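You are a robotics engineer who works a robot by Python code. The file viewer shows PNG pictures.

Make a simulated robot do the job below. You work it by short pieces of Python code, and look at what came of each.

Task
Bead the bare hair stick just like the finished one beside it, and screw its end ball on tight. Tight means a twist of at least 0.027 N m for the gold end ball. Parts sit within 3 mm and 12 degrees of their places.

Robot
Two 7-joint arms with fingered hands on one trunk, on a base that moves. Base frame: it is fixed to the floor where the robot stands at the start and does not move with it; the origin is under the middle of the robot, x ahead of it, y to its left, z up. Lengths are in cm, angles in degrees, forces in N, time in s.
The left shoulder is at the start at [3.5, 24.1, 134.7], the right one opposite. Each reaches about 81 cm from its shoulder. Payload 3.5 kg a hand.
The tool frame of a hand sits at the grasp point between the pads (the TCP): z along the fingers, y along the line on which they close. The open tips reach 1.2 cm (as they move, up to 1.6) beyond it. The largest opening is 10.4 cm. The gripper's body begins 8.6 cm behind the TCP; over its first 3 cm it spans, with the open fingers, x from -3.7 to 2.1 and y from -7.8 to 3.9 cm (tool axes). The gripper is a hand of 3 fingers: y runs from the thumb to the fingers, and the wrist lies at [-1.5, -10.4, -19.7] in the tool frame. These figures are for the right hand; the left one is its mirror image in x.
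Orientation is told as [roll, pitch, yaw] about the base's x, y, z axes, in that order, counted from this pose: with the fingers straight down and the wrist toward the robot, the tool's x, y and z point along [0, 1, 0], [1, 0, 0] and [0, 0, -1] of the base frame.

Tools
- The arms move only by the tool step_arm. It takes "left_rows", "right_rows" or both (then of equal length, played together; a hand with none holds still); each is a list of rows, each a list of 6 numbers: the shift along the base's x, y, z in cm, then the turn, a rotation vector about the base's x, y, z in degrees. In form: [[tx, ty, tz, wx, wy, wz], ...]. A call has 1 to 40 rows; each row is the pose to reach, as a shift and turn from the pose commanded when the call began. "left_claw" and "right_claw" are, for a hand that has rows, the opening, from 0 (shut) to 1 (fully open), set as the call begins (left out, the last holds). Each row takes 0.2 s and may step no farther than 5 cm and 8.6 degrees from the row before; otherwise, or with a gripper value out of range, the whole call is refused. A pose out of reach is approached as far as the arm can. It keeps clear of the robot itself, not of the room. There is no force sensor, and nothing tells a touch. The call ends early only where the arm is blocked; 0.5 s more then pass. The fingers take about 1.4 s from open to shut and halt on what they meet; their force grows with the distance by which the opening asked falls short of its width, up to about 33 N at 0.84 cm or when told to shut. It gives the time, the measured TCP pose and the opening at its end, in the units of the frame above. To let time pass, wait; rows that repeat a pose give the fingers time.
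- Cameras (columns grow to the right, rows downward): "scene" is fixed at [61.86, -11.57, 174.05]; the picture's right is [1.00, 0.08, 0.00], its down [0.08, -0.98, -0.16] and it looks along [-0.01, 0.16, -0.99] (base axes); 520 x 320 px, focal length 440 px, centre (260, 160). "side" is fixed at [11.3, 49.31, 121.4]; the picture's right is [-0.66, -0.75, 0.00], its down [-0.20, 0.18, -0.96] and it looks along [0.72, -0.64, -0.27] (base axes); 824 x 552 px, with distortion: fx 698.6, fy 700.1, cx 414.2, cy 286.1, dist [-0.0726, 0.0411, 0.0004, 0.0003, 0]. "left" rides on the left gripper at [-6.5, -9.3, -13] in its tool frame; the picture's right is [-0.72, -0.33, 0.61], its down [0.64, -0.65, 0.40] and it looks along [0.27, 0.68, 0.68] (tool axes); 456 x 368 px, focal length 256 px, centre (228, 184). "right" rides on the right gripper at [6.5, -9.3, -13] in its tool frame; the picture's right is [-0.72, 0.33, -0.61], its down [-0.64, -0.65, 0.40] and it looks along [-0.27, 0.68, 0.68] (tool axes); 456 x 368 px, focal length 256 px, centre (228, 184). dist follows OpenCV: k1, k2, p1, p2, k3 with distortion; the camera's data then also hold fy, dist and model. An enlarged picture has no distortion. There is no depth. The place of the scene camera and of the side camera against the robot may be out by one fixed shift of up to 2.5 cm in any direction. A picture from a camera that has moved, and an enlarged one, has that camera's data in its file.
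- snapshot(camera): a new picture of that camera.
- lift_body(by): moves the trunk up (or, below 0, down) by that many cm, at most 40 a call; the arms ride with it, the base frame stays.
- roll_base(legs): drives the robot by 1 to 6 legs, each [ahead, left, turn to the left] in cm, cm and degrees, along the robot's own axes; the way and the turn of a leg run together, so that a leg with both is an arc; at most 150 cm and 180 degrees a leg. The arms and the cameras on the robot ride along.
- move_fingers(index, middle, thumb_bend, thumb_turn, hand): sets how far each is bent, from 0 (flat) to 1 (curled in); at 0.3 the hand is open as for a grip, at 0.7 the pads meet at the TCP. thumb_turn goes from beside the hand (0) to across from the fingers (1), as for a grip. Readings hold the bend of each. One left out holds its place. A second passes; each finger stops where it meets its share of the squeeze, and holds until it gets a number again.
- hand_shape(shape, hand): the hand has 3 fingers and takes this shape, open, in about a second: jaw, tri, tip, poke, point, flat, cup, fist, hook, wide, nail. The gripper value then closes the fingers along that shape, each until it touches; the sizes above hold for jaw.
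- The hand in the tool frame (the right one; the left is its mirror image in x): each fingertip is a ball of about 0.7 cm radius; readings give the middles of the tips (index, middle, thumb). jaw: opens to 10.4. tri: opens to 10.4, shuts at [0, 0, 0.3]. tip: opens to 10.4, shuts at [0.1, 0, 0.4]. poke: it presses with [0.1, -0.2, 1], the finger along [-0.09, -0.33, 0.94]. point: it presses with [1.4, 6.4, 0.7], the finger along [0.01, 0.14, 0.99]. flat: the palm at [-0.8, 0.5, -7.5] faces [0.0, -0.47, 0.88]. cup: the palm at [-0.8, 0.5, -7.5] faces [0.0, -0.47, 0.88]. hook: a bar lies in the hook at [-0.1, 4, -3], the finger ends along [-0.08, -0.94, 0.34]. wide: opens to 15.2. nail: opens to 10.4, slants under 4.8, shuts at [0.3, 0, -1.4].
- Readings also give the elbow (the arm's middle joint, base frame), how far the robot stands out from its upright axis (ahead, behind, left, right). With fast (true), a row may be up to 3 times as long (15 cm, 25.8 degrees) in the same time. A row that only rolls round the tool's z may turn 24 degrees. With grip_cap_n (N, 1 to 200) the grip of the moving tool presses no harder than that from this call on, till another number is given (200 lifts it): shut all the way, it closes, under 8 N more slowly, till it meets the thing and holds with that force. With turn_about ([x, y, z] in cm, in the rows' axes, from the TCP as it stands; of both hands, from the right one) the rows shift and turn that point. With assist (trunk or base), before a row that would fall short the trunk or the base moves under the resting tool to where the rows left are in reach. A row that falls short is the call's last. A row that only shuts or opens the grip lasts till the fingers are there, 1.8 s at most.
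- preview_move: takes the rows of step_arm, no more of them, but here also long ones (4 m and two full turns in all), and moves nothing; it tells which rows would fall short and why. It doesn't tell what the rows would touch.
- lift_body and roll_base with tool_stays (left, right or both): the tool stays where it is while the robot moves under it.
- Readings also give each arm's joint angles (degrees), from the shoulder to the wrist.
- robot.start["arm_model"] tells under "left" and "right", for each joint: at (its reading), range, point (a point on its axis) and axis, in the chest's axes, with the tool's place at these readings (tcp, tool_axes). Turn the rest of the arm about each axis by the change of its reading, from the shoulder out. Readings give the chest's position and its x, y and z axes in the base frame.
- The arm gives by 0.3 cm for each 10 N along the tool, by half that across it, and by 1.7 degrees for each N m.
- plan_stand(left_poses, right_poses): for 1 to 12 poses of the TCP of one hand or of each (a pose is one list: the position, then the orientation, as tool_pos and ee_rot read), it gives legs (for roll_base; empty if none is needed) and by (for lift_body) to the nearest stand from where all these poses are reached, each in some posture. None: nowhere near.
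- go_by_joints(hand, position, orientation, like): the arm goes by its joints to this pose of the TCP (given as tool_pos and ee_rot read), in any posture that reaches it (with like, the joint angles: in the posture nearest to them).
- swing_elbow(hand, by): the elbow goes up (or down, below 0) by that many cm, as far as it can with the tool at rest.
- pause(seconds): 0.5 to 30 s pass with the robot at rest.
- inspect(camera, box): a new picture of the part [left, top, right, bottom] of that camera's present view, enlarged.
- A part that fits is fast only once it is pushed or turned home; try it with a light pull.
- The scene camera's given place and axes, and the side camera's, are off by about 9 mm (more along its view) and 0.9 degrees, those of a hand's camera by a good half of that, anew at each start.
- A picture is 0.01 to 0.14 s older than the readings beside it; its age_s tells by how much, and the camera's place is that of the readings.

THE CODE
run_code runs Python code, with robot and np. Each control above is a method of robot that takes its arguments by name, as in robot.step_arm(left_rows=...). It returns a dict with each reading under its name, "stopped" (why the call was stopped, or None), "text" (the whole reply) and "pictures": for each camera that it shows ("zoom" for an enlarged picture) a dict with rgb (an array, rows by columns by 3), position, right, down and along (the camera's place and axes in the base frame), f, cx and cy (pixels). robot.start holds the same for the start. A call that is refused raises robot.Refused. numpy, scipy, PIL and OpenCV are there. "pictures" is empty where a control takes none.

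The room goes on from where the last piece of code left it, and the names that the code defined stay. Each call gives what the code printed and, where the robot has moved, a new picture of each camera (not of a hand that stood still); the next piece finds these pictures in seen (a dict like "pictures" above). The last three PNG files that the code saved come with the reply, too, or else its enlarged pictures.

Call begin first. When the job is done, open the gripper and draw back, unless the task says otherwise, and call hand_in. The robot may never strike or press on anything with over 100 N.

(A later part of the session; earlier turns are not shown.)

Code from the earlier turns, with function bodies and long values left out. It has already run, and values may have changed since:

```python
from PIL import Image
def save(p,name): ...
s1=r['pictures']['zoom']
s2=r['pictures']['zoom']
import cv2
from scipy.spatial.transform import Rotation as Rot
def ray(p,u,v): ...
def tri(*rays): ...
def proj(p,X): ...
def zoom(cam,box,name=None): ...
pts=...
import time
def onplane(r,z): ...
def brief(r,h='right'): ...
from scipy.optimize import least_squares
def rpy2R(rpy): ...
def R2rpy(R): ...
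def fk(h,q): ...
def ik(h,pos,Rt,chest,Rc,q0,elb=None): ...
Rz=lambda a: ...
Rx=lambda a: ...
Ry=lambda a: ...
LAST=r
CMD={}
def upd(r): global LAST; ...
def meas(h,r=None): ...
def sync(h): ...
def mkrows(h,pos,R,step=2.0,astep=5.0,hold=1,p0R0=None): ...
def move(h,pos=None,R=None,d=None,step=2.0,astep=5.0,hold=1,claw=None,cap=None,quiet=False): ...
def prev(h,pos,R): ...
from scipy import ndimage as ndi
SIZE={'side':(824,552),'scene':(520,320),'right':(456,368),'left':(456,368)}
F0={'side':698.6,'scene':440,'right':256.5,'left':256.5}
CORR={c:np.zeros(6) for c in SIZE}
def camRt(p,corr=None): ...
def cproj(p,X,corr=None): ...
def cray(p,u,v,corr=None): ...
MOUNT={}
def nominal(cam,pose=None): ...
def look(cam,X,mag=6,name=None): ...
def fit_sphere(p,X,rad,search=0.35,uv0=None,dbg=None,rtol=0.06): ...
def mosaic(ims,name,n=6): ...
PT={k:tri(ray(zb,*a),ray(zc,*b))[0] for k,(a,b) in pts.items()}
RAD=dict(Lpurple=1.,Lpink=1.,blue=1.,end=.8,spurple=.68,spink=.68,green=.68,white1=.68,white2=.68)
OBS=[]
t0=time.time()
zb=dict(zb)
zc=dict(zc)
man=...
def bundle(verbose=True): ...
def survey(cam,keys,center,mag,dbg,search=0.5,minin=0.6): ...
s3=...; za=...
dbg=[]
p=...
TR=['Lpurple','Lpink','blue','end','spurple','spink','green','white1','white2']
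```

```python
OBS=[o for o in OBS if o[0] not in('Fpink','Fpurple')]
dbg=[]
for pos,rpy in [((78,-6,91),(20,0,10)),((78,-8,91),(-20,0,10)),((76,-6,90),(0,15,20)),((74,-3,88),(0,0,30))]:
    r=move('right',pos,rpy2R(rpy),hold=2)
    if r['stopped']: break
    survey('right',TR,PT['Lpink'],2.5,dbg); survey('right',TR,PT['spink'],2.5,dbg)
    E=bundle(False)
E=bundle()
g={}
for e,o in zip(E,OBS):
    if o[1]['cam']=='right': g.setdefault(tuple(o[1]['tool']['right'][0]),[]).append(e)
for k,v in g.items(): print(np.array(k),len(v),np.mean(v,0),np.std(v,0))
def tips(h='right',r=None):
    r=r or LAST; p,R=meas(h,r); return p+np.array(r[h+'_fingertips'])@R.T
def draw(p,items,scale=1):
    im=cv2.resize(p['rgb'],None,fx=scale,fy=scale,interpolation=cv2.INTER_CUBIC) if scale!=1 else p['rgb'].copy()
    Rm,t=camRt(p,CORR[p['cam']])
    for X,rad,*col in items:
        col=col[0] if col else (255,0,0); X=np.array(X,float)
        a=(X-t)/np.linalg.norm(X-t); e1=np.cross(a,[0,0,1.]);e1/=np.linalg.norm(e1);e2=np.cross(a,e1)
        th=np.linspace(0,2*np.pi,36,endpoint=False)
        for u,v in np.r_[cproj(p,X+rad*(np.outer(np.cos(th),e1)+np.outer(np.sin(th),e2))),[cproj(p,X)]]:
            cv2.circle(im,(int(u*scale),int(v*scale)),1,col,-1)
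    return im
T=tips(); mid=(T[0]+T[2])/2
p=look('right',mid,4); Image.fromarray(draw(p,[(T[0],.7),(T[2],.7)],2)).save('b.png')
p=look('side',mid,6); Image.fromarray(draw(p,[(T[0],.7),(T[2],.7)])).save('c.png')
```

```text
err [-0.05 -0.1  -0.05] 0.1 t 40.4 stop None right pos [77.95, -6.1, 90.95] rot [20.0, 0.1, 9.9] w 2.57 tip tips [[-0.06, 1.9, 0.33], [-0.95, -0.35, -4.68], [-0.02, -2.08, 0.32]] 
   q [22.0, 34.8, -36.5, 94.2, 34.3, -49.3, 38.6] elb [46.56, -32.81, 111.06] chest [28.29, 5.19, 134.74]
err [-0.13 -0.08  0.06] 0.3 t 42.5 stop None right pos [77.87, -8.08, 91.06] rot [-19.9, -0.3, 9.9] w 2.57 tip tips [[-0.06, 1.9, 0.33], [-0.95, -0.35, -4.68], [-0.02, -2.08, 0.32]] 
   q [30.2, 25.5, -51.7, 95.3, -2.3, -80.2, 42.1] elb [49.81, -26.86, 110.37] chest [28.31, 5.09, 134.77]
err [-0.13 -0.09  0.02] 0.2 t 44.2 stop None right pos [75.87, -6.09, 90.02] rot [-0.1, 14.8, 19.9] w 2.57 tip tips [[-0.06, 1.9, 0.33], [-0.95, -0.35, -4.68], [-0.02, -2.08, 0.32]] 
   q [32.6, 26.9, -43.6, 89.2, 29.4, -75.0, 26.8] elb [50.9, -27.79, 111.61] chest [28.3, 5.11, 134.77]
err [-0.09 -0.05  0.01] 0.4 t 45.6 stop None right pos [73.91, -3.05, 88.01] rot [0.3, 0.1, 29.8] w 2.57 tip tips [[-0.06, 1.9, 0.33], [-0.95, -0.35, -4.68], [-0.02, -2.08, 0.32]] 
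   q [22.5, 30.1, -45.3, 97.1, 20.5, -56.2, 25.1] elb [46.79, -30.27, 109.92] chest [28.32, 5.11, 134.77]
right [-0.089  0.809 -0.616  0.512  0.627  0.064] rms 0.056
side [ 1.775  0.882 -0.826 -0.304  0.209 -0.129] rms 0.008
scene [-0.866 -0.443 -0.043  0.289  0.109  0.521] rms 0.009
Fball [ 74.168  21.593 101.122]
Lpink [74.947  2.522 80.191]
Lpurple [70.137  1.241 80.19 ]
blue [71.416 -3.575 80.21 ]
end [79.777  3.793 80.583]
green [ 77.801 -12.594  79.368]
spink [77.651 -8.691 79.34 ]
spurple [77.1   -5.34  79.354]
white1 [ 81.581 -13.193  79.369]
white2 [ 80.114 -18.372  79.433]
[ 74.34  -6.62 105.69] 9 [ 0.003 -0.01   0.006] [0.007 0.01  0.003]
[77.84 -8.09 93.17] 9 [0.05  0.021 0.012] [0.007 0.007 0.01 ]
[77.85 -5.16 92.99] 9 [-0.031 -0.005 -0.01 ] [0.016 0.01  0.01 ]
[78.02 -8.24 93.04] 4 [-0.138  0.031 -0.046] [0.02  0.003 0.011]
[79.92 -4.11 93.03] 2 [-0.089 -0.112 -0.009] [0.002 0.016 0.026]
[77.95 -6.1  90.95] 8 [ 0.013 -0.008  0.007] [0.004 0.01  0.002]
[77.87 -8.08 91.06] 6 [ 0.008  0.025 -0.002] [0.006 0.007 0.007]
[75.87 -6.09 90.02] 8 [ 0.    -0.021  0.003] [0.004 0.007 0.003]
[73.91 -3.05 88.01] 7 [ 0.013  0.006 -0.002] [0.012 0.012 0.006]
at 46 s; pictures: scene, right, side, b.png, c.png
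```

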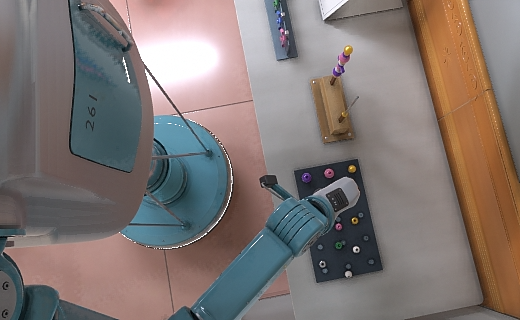

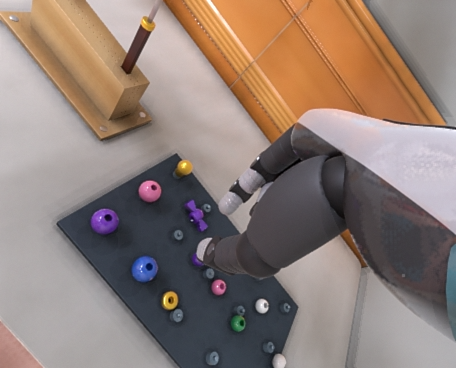

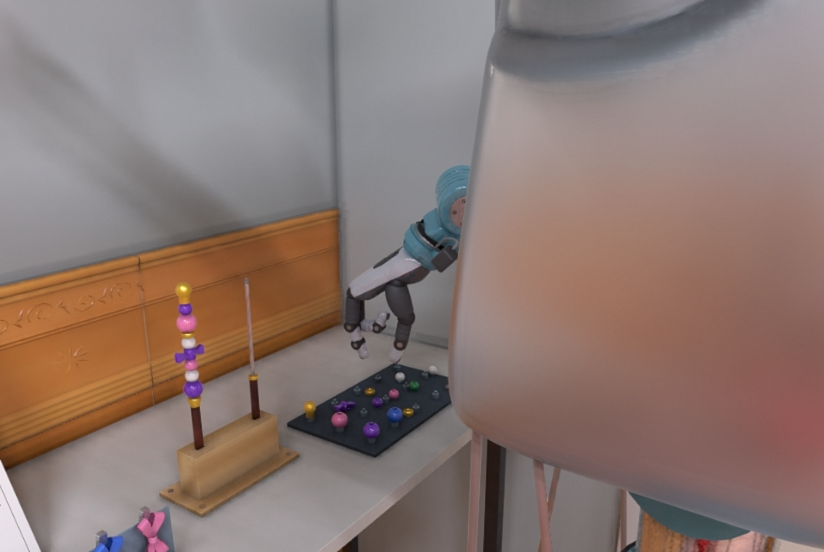

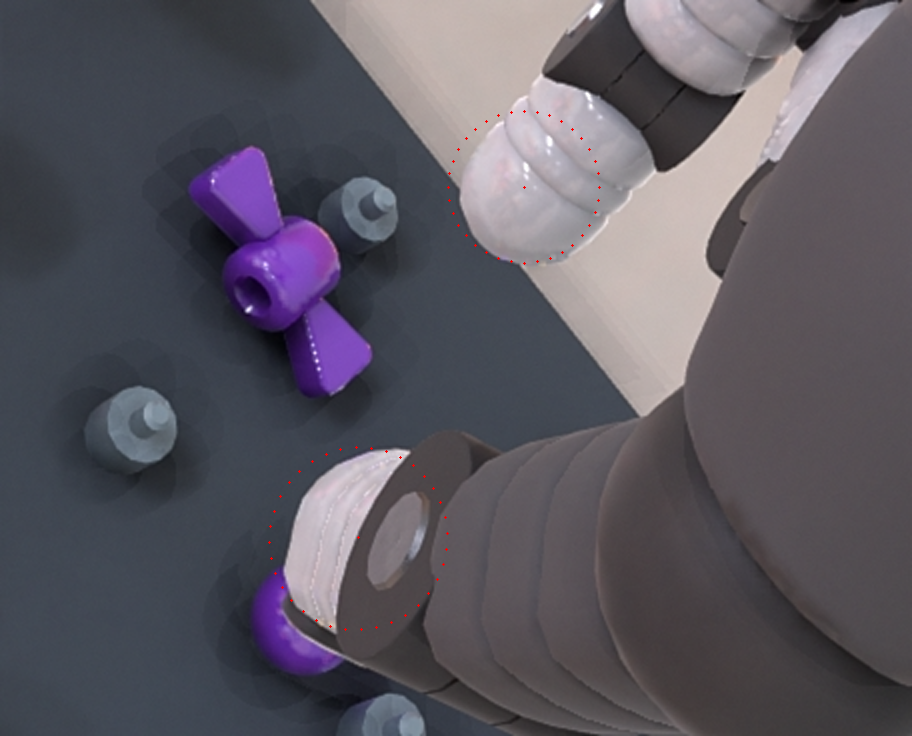

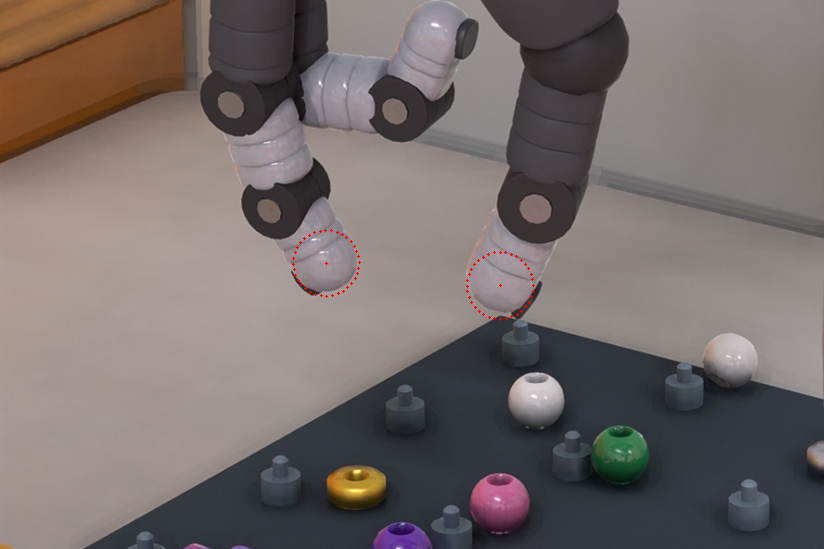

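```python
for pp in (zb,zc,za,s3,s1,s2): pass
s1=dict(s1);s1['cam']='scene';s2=dict(s2);s2['cam']='scene'
for k in('gold1','gold2','silver','bow'):
    PT[k],e=tri(cray(zb,*pts[k][0]),cray(zc,*pts[k][1])); print(k,PT[k],e)
PT['tip'],e=tri(cray(za,522.5,46),cray(s3,312,164)); print(PT['tip'],e)
PT['collar'],e=tri(cray(za,545,378),cray(s3,275,215)); print(PT['collar'],e)
pa=look('side',PT['tip']-[0,0,4.5],6,'a.png'); pb=look('scene',PT['tip']-[0,0,6],6)
Image.fromarray(cv2.resize(pb['rgb'],None,fx=2,fy=2,interpolation=cv2.INTER_CUBIC)).save('b.png')
pc=look('side',PT['gold1'],6,'c.png')
ch=np.array(LAST['chest position']);Rc=np.array(LAST['chest axes']).T
q0=LAST['right_joint angles']
for pos,rpy in [((73,-7,79.4),(-40,0,10)),((73,-7,79.4),(-40,0,30)),((81.5,-13,79.4),(-40,0,30)),((81.5,-13,79.4),(-40,0,60)),((70,1,80),(-40,0,70)),((77,13.5,103),(-40,0,90)),((77,13.5,90),(-40,0,90)),((77,13.5,103),(-40,0,60)),((77,13.5,103),(-90,0,105)),((77,13.5,95),(-90,0,105)),((79.5,-1,79.4),(0,0,95)),((80,-18.4,79.4),(0,0,5))]:
    q,e,P=ik('right',pos,rpy2R(rpy),ch,Rc,q0)
    print('  ',pos,rpy,q.round(0),round(e,2),P[3].round(0),P[5].round(0))
```

```text
gold1 [72.737 -7.019 79.065] [0.0006927217255606694, 0.000692721725567565]
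gold2 [81.084 -7.118 79.084] [0.0175638950979896, 0.017563895098010384]
silver [ 74.627 -16.7    79.121] [0.004398679821079516, 0.00439867982109669]
bow [79.223 -1.383 79.294] [0.006785789524177227, 0.006785789524189887]
[ 76.285  13.472 100.394] [0.0053183253084660995, 0.005318325308475703]
[76.262 13.481 88.886] [0.018797177608804703, 0.018797177608787]
   (73, -7, 79.4) (-40, 0, 10) [ 26.   9. -65.  65. -27. -78.  52.] 0.0 [ 47. -19. 108.] [61.  3. 95.]
   (73, -7, 79.4) (-40, 0, 30) [ 20.  18. -63.  77. -31. -64.  41.] 0.0 [ 45. -24. 107.] [58. -2. 95.]
   (81.5, -13, 79.4) (-40, 0, 30) [ 28.  21. -58.  64. -25. -50.  37.] 0.0 [ 48. -25. 109.] [67. -8. 95.]
   (81.5, -13, 79.4) (-40, 0, 60) [ 23.  31. -53.  69. -12. -20.   8.] 0.0 [ 47. -30. 110.] [ 66. -16.  95.]
   (70, 1, 80) (-40, 0, 70) [ 16.  24. -63.  86. -25. -35.  12.] 0.0 [ 43. -27. 107.] [56. -5. 96.]
   (77, 13.5, 103) (-40, 0, 90) [ 50.  21. -68. 101.  25. -54. -20.] 0.0 [ 57. -23. 116.] [ 65.   3. 119.]
   (77, 13.5, 90) (-40, 0, 90) [ 44.  17. -77.  81.  14. -34. -15.] 0.0 [ 54. -22. 113.] [ 65.   3. 106.]
   (77, 13.5, 103) (-40, 0, 60) [ 46.   7. -67.  96.  -1. -78.   5.] 0.0 [ 55. -16. 114.] [ 62.  10. 119.]
   (77, 13.5, 103) (-90, 0, 105) [ 36.  27. -75.  94. -74. -23.  25.] 0.0 [ 51. -27. 111.] [ 61.  -2. 105.]
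   (77, 13.5, 95) (-90, 0, 105) [  49.   20. -106.   75.  -84.  -45.   55.] 0.0 [ 55. -23. 114.] [61. -2. 97.]
   (79.5, -1, 79.4) (0, 0, 95) [  51.    1.  -18.   11.   59.  -61. -106.] 1.7 [ 58. -15. 117.] [ 80. -11. 100.]
   (80, -18.4, 79.4) (0, 0, 5) [ 20.  31. -36.  71.  16. -39.  34.] 0.0 [ 46. -31. 110.] [ 70. -21.  99.]
at 46 s; pictures: a.png, b.png, c.png
```

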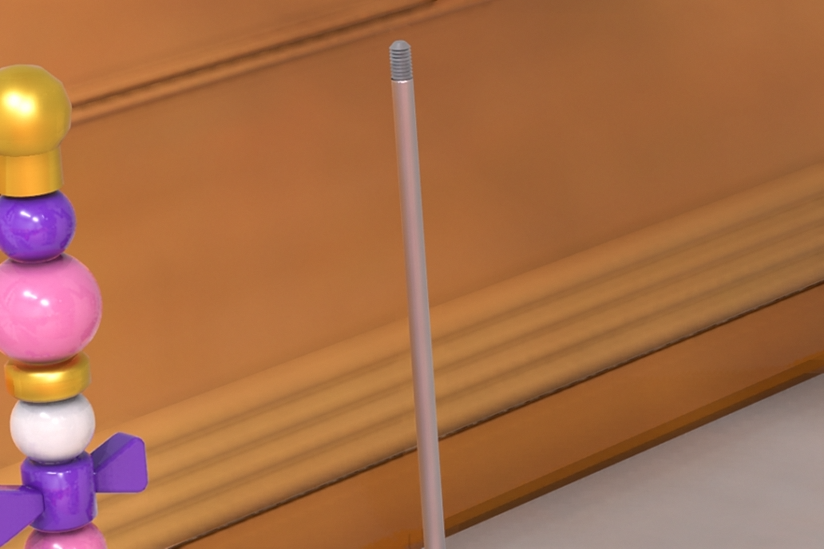

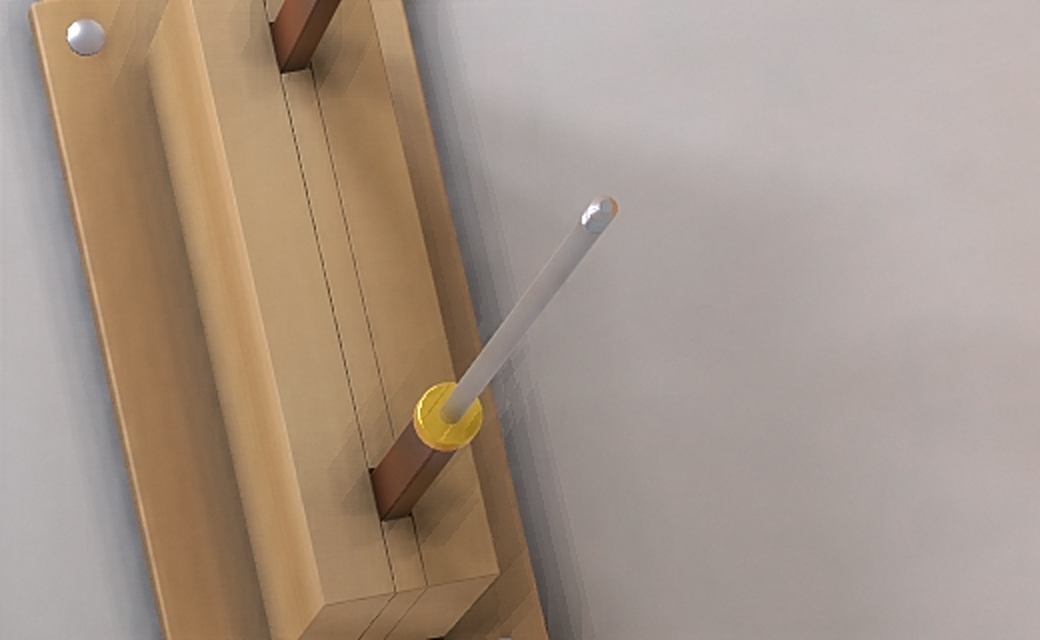

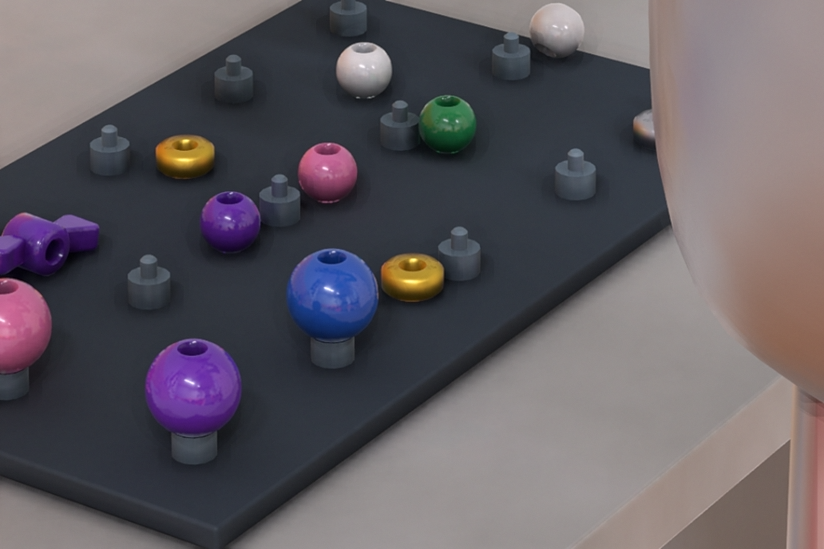

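```python
G=np.array([0,0,.35]); ZT=78.72
def goG(X,rpy=None,g=None,**kw):
    R=CMD['right'][1] if rpy is None else (rpy2R(rpy) if np.ndim(rpy)==1 else rpy)
    r=move('right',np.array(X,float)-R@(G if g is None else np.array(g)),R,**kw)
    if r['right_elbow'][1]<-30.5: print('!! ELBOW',r['right_elbow'])
    return r
def views(X,items=(),cams=('side','scene','right'),name='v.png',mag=6,half=3.0,px=520):
    ims=[];P={}
    for c in cams:
        n=nominal(c); dist=np.linalg.norm(np.array(X)-n['position'])
        m=min(mag,SIZE[c][1]/(2*half/dist*F0[c]))
        p=look(c,X,m)
        if p is None: continue
        P[c]=p; u,v=cproj(p,np.array(X,float)); s=px/(2*half/dist*p['f'])
        M=np.array([[s,0,px/2-s*u+(s-1)/2],[0,s,px/2-s*v+(s-1)/2]])
        q=dict(p); q['rgb']=cv2.warpAffine(p['rgb'],M,(px,px),flags=cv2.INTER_CUBIC)
        q['f']=p['f']*s; q['cx']=px/2+s*(p['cx']-u); q['cy']=px/2+s*(p['cy']-v); P[c+'_']=q
        ims.append(draw(q,items))
    mosaic(ims,name,3); return P
def tipitems(h='right'):
    T=tips(h); return [(T[0],.66,(0,255,0)),(T[2],.66,(0,255,0))]
r=goG(PT['gold1']+[0,0,6],(-35,0,8))
r=goG(PT['gold1']+[0,0,2.5],step=1)
V=views(PT['gold1']+[0,0,1.5],tipitems()+[(PT['gold1'],.7)],half=3.5)
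```

```text
err [-0.14 -0.16 -0.05] 0.3 t 47.9 stop None right pos [72.57, -6.98, 85.3] rot [-34.7, 0.0, 8.1] w 2.57 tip tips [[-0.06, 1.9, 0.33], [-0.95, -0.35, -4.68], [-0.02, -2.08, 0.32]] 
   q [22.2, 13.7, -55.6, 84.9, -25.1, -86.0, 43.2] elb [45.8, -21.54, 106.96] chest [28.31, 5.08, 134.81]
err [-0.04  0.02  0.03] 0.2 t 49.1 stop None right pos [72.67, -6.8, 81.88] rot [-34.8, 0.1, 8.1] w 2.57 tip tips [[-0.06, 1.9, 0.33], [-0.95, -0.35, -4.68], [-0.02, -2.08, 0.32]] 
   q [21.9, 11.5, -56.3, 76.0, -27.0, -80.1, 47.2] elb [45.66, -20.59, 106.99] chest [28.31, 5.11, 134.81]
at 49 s; pictures: scene, right, side, v.png
```

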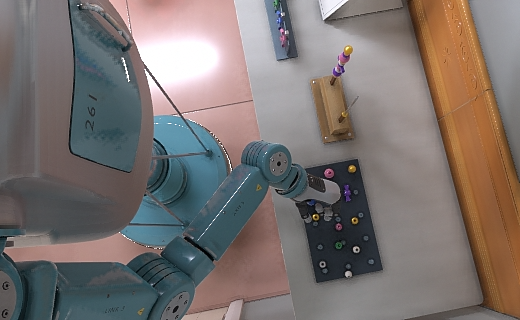

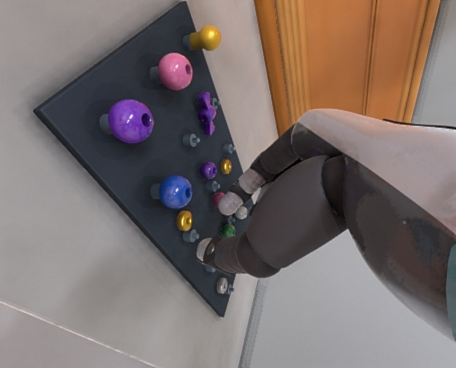

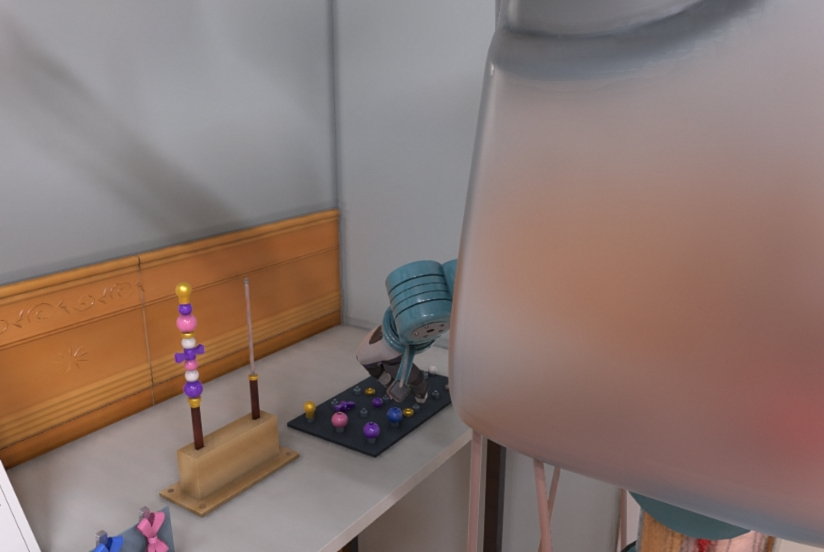

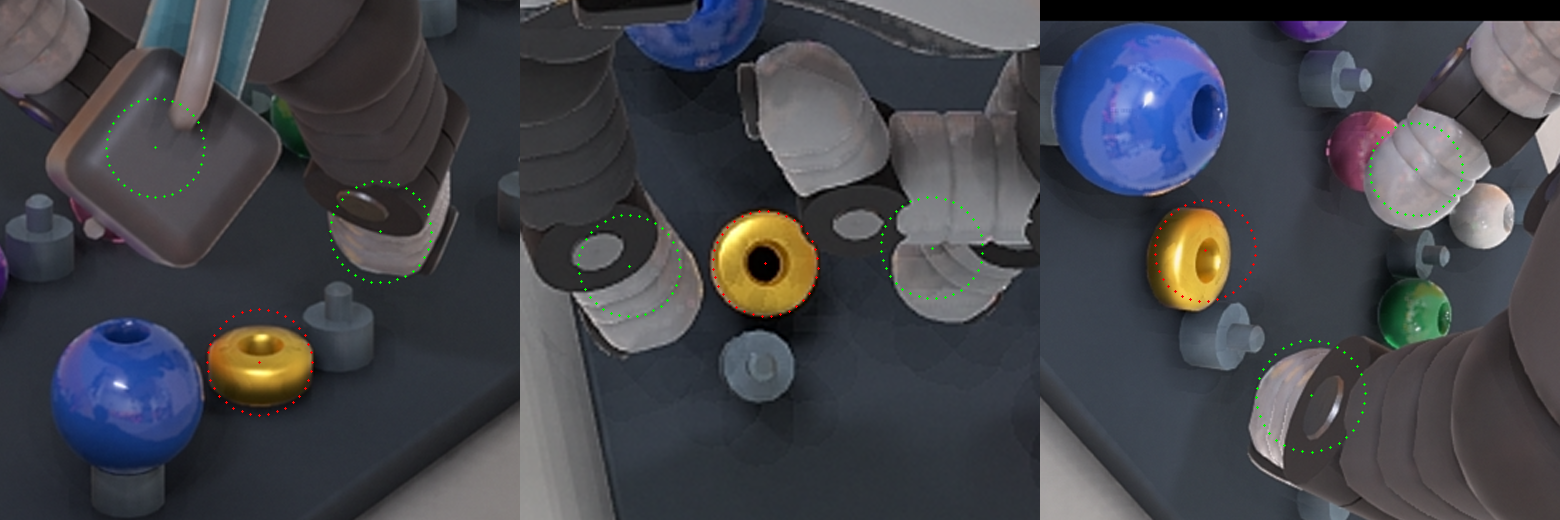

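```python
dbg=[]
for k,m in(('Lpurple',3),('Lpink',3),('spurple',3)):
    survey('right',[k_ for k_ in TR if k_ not in('spink','green','white1','white2')],PT[k],m,dbg)
mosaic(dbg,'a.png',10)
def pnp(obs):
    p0=obs[0][1]; R0_,t0_=camRt(p0,CORR[p0['cam']])
    def res(x):
        Rm=Rot.from_rotvec(x[3:],degrees=True).as_matrix()@R0_; t=t0_+x[:3]; e=[]
        for k,p,f in obs:
            xx=(PT[k]-t)@Rm; dist=np.linalg.norm(xx)
            d=np.array([(f['uv'][0]-p['cx'])/p['f'],(f['uv'][1]-p['cy'])/p['f'],1]); d/=np.linalg.norm(d)
            e.append((xx-d*dist)/0.01)
        return np.concatenate(e+[x[:3]/0.4,x[3:]/0.6])
    s=least_squares(res,np.zeros(6),loss='soft_l1',f_scale=2)
    dR=Rot.from_rotvec(s.x[3:],degrees=True).as_matrix()
    tp,TR_=p0['tool'][p0['cam']]
    return (t0_+s.x[:3]+dR@(tp-t0_))-tp, s.x[3:], np.sqrt(np.mean(s.fun[:-6]**2))*.01
def groups():
    g={}
    for o in OBS:
        if o[1]['cam']=='right': g.setdefault(tuple(o[1]['tool']['right'][0]),[]).append(o)
    return g
for k,v in groups().items(): print(np.array(k),R2rpy(v[0][1]['tool']['right'][1]).round(0),len(v),*pnp(v))
E=bundle()
for k,v in groups().items(): print(np.array(k),R2rpy(v[0][1]['tool']['right'][1]).round(0),len(v),*pnp(v))
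```

```text
[ 74.34  -6.62 105.69] [-0.  0.  8.] 9 [ 0.07   0.005 -0.026] [-0.014  0.104  0.046] 0.004624158074679433
[77.84 -8.09 93.17] [-0.  0.  8.] 9 [ 0.033 -0.073  0.011] [0.07  0.055 0.04 ] 0.003552751460403271
[77.85 -5.16 92.99] [-0.  0. 50.] 9 [ 0.05   0.08  -0.033] [-0.273  0.323  0.11 ] 0.0033722095480459547
[78.02 -8.24 93.04] [  0.   0. -25.] 4 [-0.042  0.057 -0.163] [ 0.101 -0.067  0.115] 0.0031589962748858414
[79.92 -4.11 93.03] [ -0. -20.  15.] 2 [-0.024  0.141  0.062] [ 0.027 -0.005  0.163] 0.0001355431138257443
[77.95 -6.1  90.95] [20.  0. 10.] 8 [ 0.054 -0.001 -0.005] [-0.022  0.164  0.093] 0.0026673370540514
[77.87 -8.08 91.06] [-20.  -0.  10.] 6 [-0.027 -0.054  0.015] [ 0.142 -0.049  0.014] 0.0033094699785746534
[75.87 -6.09 90.02] [-0. 15. 20.] 8 [0.069 0.017 0.021] [ 0.007  0.334 -0.005] 0.002797950373856051
[73.91 -3.05 88.01] [ 0.  0. 30.] 7 [-0.    -0.04   0.066] [0.159 0.164 0.044] 0.006135089607168578
[72.67 -6.8  81.88] [-35.   0.   8.] 5 [ 0.238 -0.058  0.072] [ 0.056  0.016 -0.078] 0.003955951398722167
right [-0.069  0.774 -0.691  0.476  0.595  0.082] rms 0.062
side [ 1.691  1.552 -1.636  0.098  0.265 -0.113] rms 0.014
scene [-0.765 -0.271 -0.535  0.44   0.012  0.592] rms 0.012
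Fball [ 74.293  21.836 100.951]
Lpink [74.986  2.604 79.998]
Lpurple [70.132  1.313 79.976]
blue [71.411 -3.551 80.036]
end [79.852  3.878 80.422]
green [ 77.811 -12.62   79.295]
spink [77.67  -8.7   79.245]
spurple [77.134 -5.335 79.198]
white1 [ 81.598 -13.218  79.315]
white2 [ 80.115 -18.411  79.39 ]
[ 74.34  -6.62 105.69] [-0.  0.  8.] 9 [ 0.043 -0.031  0.077] [0.075 0.084 0.058] 0.005542727702494111
[77.84 -8.09 93.17] [-0.  0.  8.] 9 [ 0.024 -0.08   0.011] [0.068 0.007 0.039] 0.00429860508487678
[77.85 -5.16 92.99] [-0.  0. 50.] 9 [ 0.009  0.058 -0.073] [-0.195  0.047  0.125] 0.0041133528726265585
[78.02 -8.24 93.04] [  0.   0. -25.] 4 [-0.024  0.097 -0.13 ] [0.011 0.012 0.007] 0.002208756639672516
[79.92 -4.11 93.03] [ -0. -20.  15.] 2 [-0.02   0.151  0.042] [ 0.047 -0.001  0.148] 0.00010694347619101894
[77.95 -6.1  90.95] [20.  0. 10.] 8 [ 0.04  -0.017 -0.043] [0.036 0.02  0.091] 0.004049666161735081
[77.87 -8.08 91.06] [-20.  -0.  10.] 6 [-0.058 -0.033  0.01 ] [ 0.052 -0.146  0.019] 0.0040145424014944005
[75.87 -6.09 90.02] [-0. 15. 20.] 8 [0.063 0.025 0.01 ] [-0.006  0.335 -0.02 ] 0.0030105807370557035
[73.91 -3.05 88.01] [ 0.  0. 30.] 7 [-0.063 -0.005  0.016] [ 0.049 -0.057  0.067] 0.006460672983490322
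[72.67 -6.8  81.88] [-35.   0.   8.] 5 [ 0.155 -0.011 -0.04 ] [-0.141 -0.206 -0.119] 0.002862332387810811
at 49 s; pictures: a.png
```

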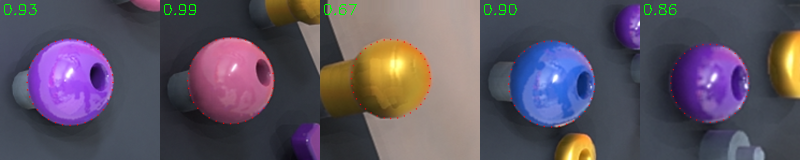

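```python
def tool_from_pic(p):
    Rm,t=camRt(p); M,o=MOUNT[p['cam']]; TR_=Rm@M.T; return t-TR_@o,TR_
for k,v in groups().items():
    tp,TR_=tool_from_pic(v[0][1]); tp2,_=tool_from_pic(v[-1][1]); print(np.array(k),tp-np.array(k),tp2-tp,R2rpy(TR_).round(2))
r=upd(robot.pause(seconds=1)); brief(r); print(CMD['right'][0])
r=robot.inspect(camera='right',box=[150,150,280,280]); print(r.keys()); print(r['text'])
```

```text
[ 74.34  -6.62 105.69] [-0.21  -0.108  0.007] [0. 0. 0.] [0.05 0.27 8.21]
[77.84 -8.09 93.17] [-0.063 -0.005  0.056] [0. 0. 0.] [0.12 0.29 8.26]
[77.85 -5.16 92.99] [-0.017 -0.227  0.06 ] [0. 0. 0.] [ 0.08  0.3  49.89]
[78.02 -8.24 93.04] [-0.027  0.058  0.117] [0. 0. 0.] [  0.04   0.22 -25.01]
[79.92 -4.11 93.03] [-0.042 -0.217 -0.002] [0. 0. 0.] [  0.03 -19.85  14.94]
[77.95 -6.1  90.95] [-0.106 -0.096  0.152] [0. 0. 0.] [20.1   0.39 10.17]
[77.87 -8.08 91.06] [ 0.046 -0.169 -0.012] [0. 0. 0.] [-19.67  -0.03   9.87]
[75.87 -6.09 90.02] [-0.034 -0.14   0.059] [0. 0. 0.] [ 0.   15.22 19.95]
[73.91 -3.05 88.01] [-0.012 -0.179 -0.004] [0. 0. 0.] [ 0.25  0.39 29.87]
[72.67 -6.8  81.88] [-0.213 -0.197 -0.057] [0. 0. 0.] [-34.66   0.32   7.96]
t 50.1 stop None right pos [72.66, -6.83, 81.89] rot [-34.7, 0.1, 8.2] w 2.57 tip tips [[-0.06, 1.9, 0.33], [-0.95, -0.35, -4.68], [-0.02, -2.08, 0.32]] 
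   q [21.9, 11.6, -56.3, 76.2, -26.9, -80.1, 47.2] elb [45.66, -20.59, 106.99] chest [28.31, 5.1, 134.81]
[72.709 -6.82  81.852]
dict_keys(['stopped', 'text', '2.83 times; it has an f, cx and cy of its own', 'pictures'])
2.83 times; it has an f, cx and cy of its own
at 50 s; pictures: scene, side, 103_zoom.png
```

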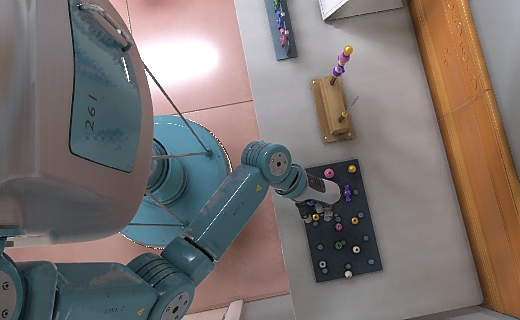

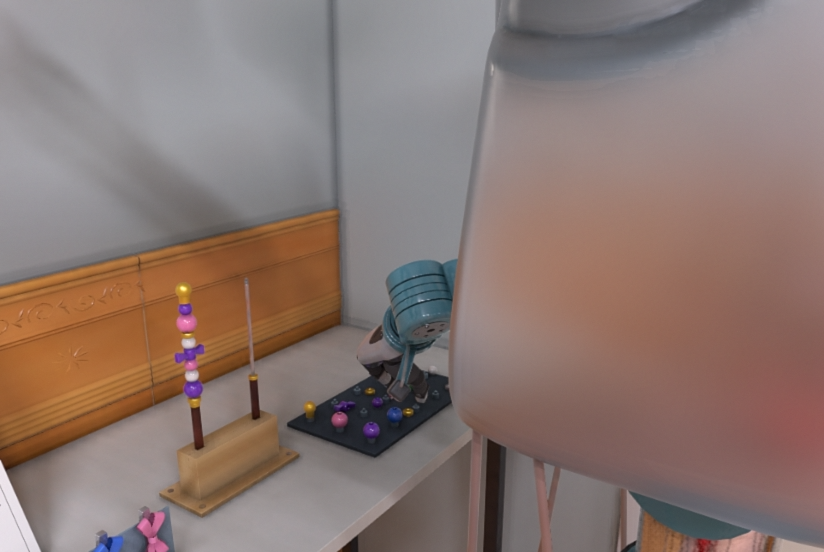

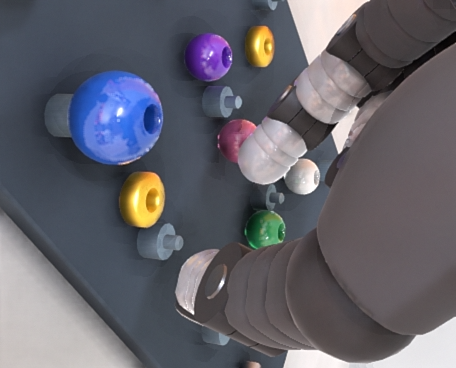

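```python
Ms=[];os_=[]
for k,v in groups().items():
    Rm,t=camRt(v[0][1]); tp,TR_=v[0][1]['tool']['right']; Ms.append(TR_.T@Rm); os_.append(TR_.T@(t-tp))
MOUNT['right']=(Rot.from_matrix(Ms).mean().as_matrix(),np.mean(os_,0)); print(MOUNT['right'])
def repose(p,pose=None):
    n=nominal(p['cam'],pose or p['tool'][p['cam']])
    for k in('position','right','down','along'): p[k]=n[k]
    return p
for o in OBS:
    if o[1]['cam']=='right': repose(o[1])
_look0=look
def look(cam,X,mag=6,name=None):
    p=_look0(cam,X,mag,name)
    if p is not None and cam in('left','right'): repose(p)
    return p
import copy
p_side_tip=p  # side zoom of the fingertips at the (74,-3,88) pose was overwritten if cam differs
print(p['cam'],p['tool']['right'][0])
def fit_pts(p,uvs,rad,X):
    D=np.array([cray(p,u,v)[1] for u,v in uvs]); o=cray(p,0,0)[0]; dist=np.linalg.norm(X-o)
    def res(x):
        d=cray(p,x[0],x[1])[1]; return np.r_[(np.arccos(np.clip(D@d,-1,1))*dist-x[2])/0.01,(x[2]-rad)/0.02]
    s=least_squares(res,np.r_[cproj(p,X),rad]); return s.x
T=tips(); dbg=[]
ps_=V['scene']; pr_=repose(V['right'])
for pp,Xs in((ps_,[T[0]+[.2,-.3,0],T[2]+[.2,-.3,0]]),(pr_,[T[0],T[2]])):
    for X in Xs: print(pp['cam'],fit_sphere(pp,X,.64,search=.25,dbg=dbg,rtol=.08))
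if p['cam']=='side':
    tp,TR_=p['tool']['right']
    for i in(0,2): print('side',fit_sphere(p,tp+TR_@np.array(LAST['right_fingertips'][i]),.64,search=.2,dbg=dbg,rtol=.08))
mosaic([cv2.resize(d,None,fx=1.6,fy=1.6,interpolation=cv2.INTER_CUBIC) for d in dbg],'a.png',6)
```

```text
(array([[-0.719, -0.641, -0.268],
       [ 0.327, -0.653,  0.683],
       [-0.613,  0.404,  0.679]]), array([  6.348,  -9.244, -13.089]))
side [73.91 -3.05 88.01]
scene {'uv': array([323.322, 162.471]), 'ang': np.float64(0.007829006124027604), 'r': np.float64(0.736516536937576), 'inl': np.float64(0.4861111111111111)}
scene {'uv': array([206.499, 176.342]), 'ang': np.float64(0.006901078859608756), 'r': np.float64(0.6457137290480226), 'inl': np.float64(0.2777777777777778)}
right {'uv': array([311.862, 113.759]), 'ang': np.float64(0.03571694518926402), 'r': np.float64(0.6857146484964309), 'inl': np.float64(0.4722222222222222)}
right {'uv': array([231.754, 289.006]), 'ang': np.float64(0.0352396899696726), 'r': np.float64(0.5972852124509326), 'inl': np.float64(0.3194444444444444)}
side {'uv': array([323.961, 259.154]), 'ang': np.float64(0.00782087597878514), 'r': np.float64(0.7081623030187522), 'inl': np.float64(0.5)}
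side {'uv': array([507.953, 285.492]), 'ang': np.float64(0.007489396997271214), 'r': np.float64(0.6677373486005047), 'inl': np.float64(0.2777777777777778)}
at 50 s; pictures: a.png
```

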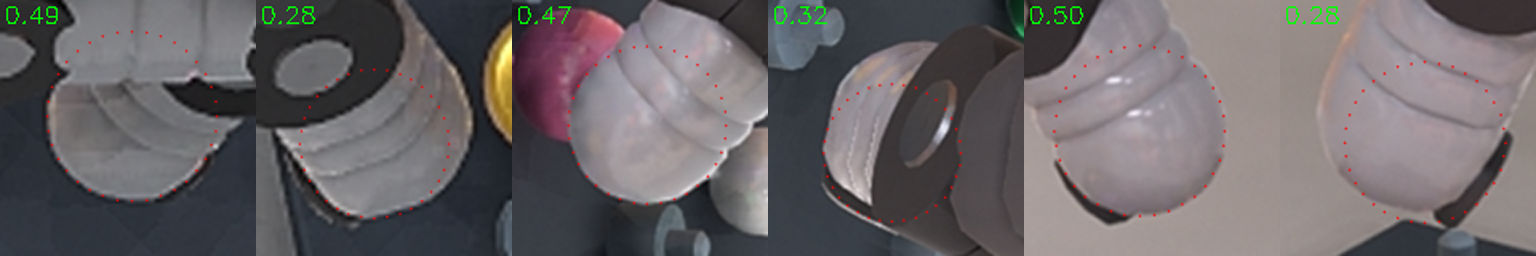

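```python
TIPOBS=[]
TIPOBS.append((ps_,dict(uv=np.array([323.322,162.471])),0))
TIPOBS.append((pr_,dict(uv=np.array([311.862,113.759])),0))
TIPOBS.append((p,dict(uv=np.array([323.961,259.154])),0))
IDX=np.array([-0.06,1.9,0.33])
def bundle2():
    global IDX
    keys=sorted({o[0] for o in OBS}); cams=['right','side','scene']
    pk=list(groups().keys()); pid=lambda p:pk.index(tuple(p['tool']['right'][0]))
    x0=np.concatenate([CORR[c] for c in cams]+[PT[k] for k in keys]+[np.zeros(6*len(pk)),IDX]); n=18; m=n+3*len(keys)
    def e3(p,f,X,C,D):
        Rm,t=camRt(p,C[p['cam']])
        if p['cam']=='right':
            d=D[pid(p)]; dR=Rot.from_rotvec(d[3:],degrees=True).as_matrix(); tp=p['tool']['right'][0]
            Rm=dR@Rm; t=tp+d[:3]+dR@(t-tp)
        xx=(X-t)@Rm; dist=np.linalg.norm(xx)
        d=np.array([(f['uv'][0]-p['cx'])/p['f'],(f['uv'][1]-p['cy'])/p['f'],1]); d/=np.linalg.norm(d)
        return xx-d*dist
    def res(x,full=False):
        C={c:x[6*i:6*i+6] for i,c in enumerate(cams)}; P={k:x[n+3*i:n+3*i+3] for i,k in enumerate(keys)}
        D=x[m:-3].reshape(-1,6); I=x[-3:]
        e=[e3(p,f,P[k],C,D)/0.008 for k,p,f in OBS]
        et=[]
        for p,f,_ in TIPOBS:
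            tp,TR_=p['tool']['right']; d=D[pid(p)]
            et.append(e3(p,f,tp+d[:3]+Rot.from_rotvec(d[3:],degrees=True).as_matrix()@TR_@I,C,D)/0.025)
        if full: return np.array(e)*.008,np.array(et)*.025,D
        pr=[C[c]/np.array([.5]*3+[.5]*3) if c=='right' else C[c]/np.array([1.5]*3+[.7]*3) for c in cams]
        pr+=[(D/np.array([.07]*3+[.15]*3)).ravel(),(I-[-0.03,1.95,0.35])/0.08]
        z=np.array([P[k][2] for k in('spurple','spink','green','white1')]+[P['white2'][2]-0.07]); z2=np.array([P[k][2] for k in('Lpurple','Lpink','blue')])
        pr+=[(z-z.mean())/0.01,(z2-z2.mean())/0.008,np.array([np.linalg.norm(P['Lpurple']-P['Lpink'])-5,np.linalg.norm(P['Lpurple']-P['blue'])-5])/0.02]
        return np.concatenate(e+et+pr)
    s=least_squares(res,x0,loss='soft_l1',f_scale=2.5,max_nfev=30)
    for i,c in enumerate(cams): CORR[c]=s.x[6*i:6*i+6]; print(c,CORR[c])
    for i,k in enumerate(keys): PT[k]=s.x[n+3*i:n+3*i+3]; print(k,PT[k])
    IDX=s.x[-3:]; e,et,D=res(s.x,True); print('rms',np.sqrt((e**2).sum(1).mean()),'\n',et,'\n',D,IDX)
t0=time.time(); bundle2(); print(time.time()-t0)
for k in('gold1','gold2','silver','bow'):
    PT[k],e=tri(cray(zb,*pts[k][0]),cray(zc,*pts[k][1])); print(k,PT[k],e)
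pbb=dict(pb)
PT['tip'],e=tri(cray(pa,400.5,42),cray(pb,602/2,210/2)); print(PT['tip'],e)
PT['collar'],e=tri(cray(za,545,378),cray(pb,450/2,413/2)); print(PT['collar'],e)
```

```text
right [-0.101  0.676 -0.637  0.198  0.32   0.426]
side [ 1.302  0.816 -1.175 -0.432  0.531  0.106]
scene [-1.257 -0.423 -0.065  0.476  0.291  0.923]
Fball [ 74.177  21.747 101.151]
Lpink [74.854  2.701 80.112]
Lpurple [70.024  1.455 80.114]
blue [71.265 -3.385 80.122]
end [79.691  3.947 80.512]
green [ 77.601 -12.454  79.241]
spink [77.476 -8.55  79.231]
spurple [76.957 -5.179 79.237]
white1 [ 81.372 -13.073  79.238]
white2 [ 79.877 -18.26   79.302]
rms 0.004229892035591269 
 [[-0.003  0.014 -0.001]
 [-0.002 -0.032  0.003]
 [ 0.02  -0.007  0.002]] 
 [[-0.022 -0.024 -0.011 -0.073  0.048 -0.025]
 [ 0.012  0.034  0.019  0.017  0.006 -0.006]
 [ 0.018  0.031 -0.026  0.062  0.018  0.018]
 [-0.074  0.073 -0.02   0.039  0.071 -0.032]
 [ 0.026  0.006  0.032  0.043 -0.026 -0.05 ]
 [-0.01  -0.012  0.075 -0.033 -0.012  0.061]
 [ 0.042 -0.073 -0.039  0.037  0.002  0.027]
 [ 0.014  0.043 -0.012 -0.043  0.034 -0.007]
 [ 0.005 -0.021  0.034  0.071 -0.12   0.034]
 [-0.009 -0.06  -0.048  0.013 -0.032  0.008]] [-0.022  1.964  0.421]
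21.80453372001648
gold1 [72.565 -6.833 78.959] [0.0025543069530976543, 0.002554306953098027]
gold2 [80.93  -6.993 78.974] [0.017458881716847556, 0.017458881716848045]
silver [ 74.388 -16.542  78.986] [0.005727325498933003, 0.005727325498933757]
bow [79.106 -1.235 79.203] [0.008426571411078047, 0.008426571411094834]
[ 76.244  13.528 100.381] [0.048517669822002604, 0.04851766982199268]
[76.214 13.642 88.865] [0.005363062318892313, 0.00536306231890722]
at 50 s; pictures: none, as the robot has not moved
```

```python
ZT=78.60; G=np.array([0,0,.38])
def gpos(g=None):
    p,R=meas('right'); return p+R@(G if g is None else np.array(g))
def tipitems(h='right'):
    T=tips(h); return [(T[0],.72,(0,255,0)),(T[2],.72,(0,255,0))]
X=np.r_[PT['gold1'][:2],ZT+1.1]
r=goG(X,step=.5,hold=2); print(gpos()-X)
V=views(gpos()-[0,0,.4],tipitems()+[(PT['gold1'],.7)],half=3.2)
```

```text
err [-0.05 -0.08  0.1 ] 0.4 t 51.3 stop None right pos [72.48, -6.7, 80.11] rot [-34.7, 0.1, 8.2] w 2.57 tip tips [[-0.06, 1.9, 0.33], [-0.95, -0.35, -4.68], [-0.02, -2.08, 0.32]] 
   q [21.7, 10.1, -56.7, 71.5, -28.1, -77.3, 49.5] elb [45.36, -19.52, 106.86] chest [28.31, 5.1, 134.81]
[-0.055 -0.081  0.098]
at 51 s; pictures: scene, right, side, v.png
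```

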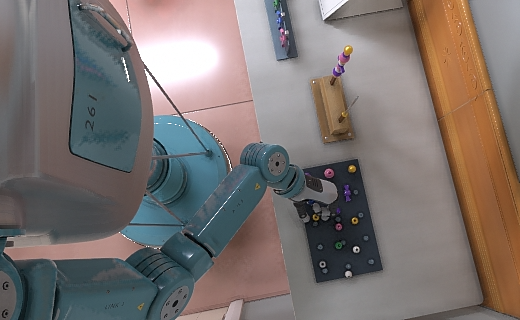

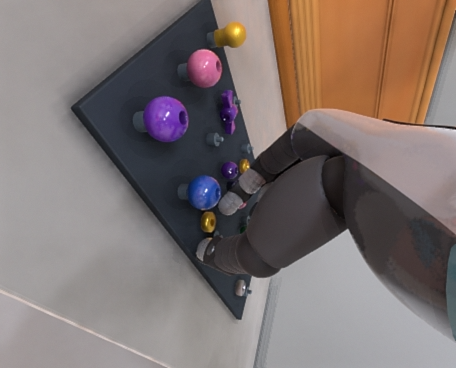

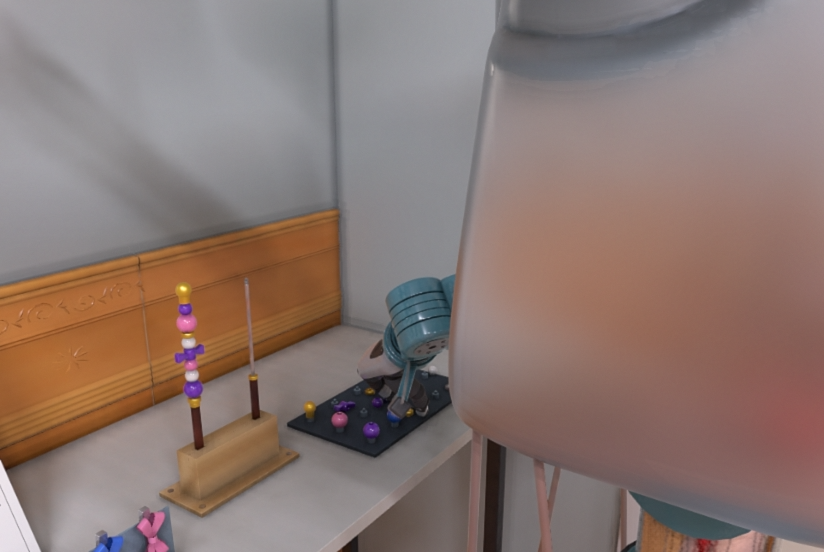

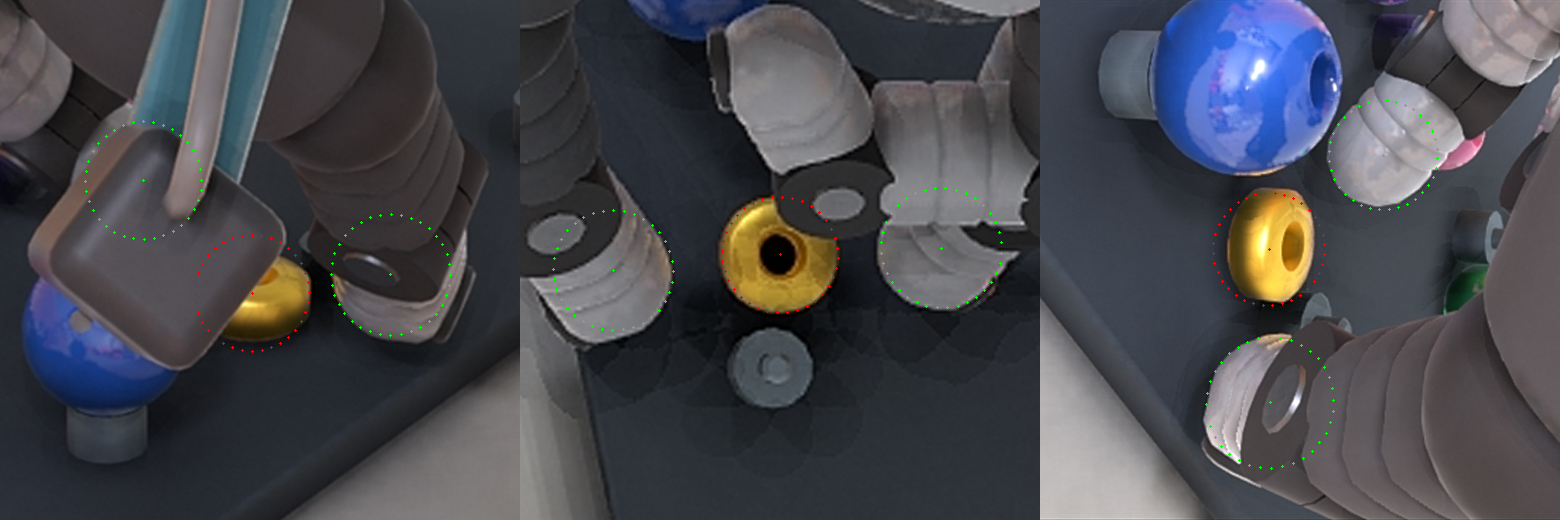

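```python
r=move('right',d=(0.05,0.08,-0.40),step=.2,hold=2); print(gpos()-[*PT['gold1'][:2],ZT])
V=views(gpos()-[0,0,.4],tipitems()+[(PT['gold1'],.7)],half=2.8,name='a.png')
```

```text
err [-0.08 -0.13  0.23] 0.2 t 52.5 stop None right pos [72.5, -6.67, 79.84] rot [-34.8, 0.0, 8.1] w 2.7 tip tips [[-0.06, 1.9, 0.33], [-0.95, -0.35, -4.68], [-0.23, -2.04, 0.31]] 
   q [21.9, 9.5, -56.8, 70.1, -28.4, -76.6, 50.0] elb [45.69, -19.52, 106.8] chest [28.28, 5.11, 134.82]
[-0.035 -0.052  0.928]
at 53 s; pictures: scene, right, side, a.png
```

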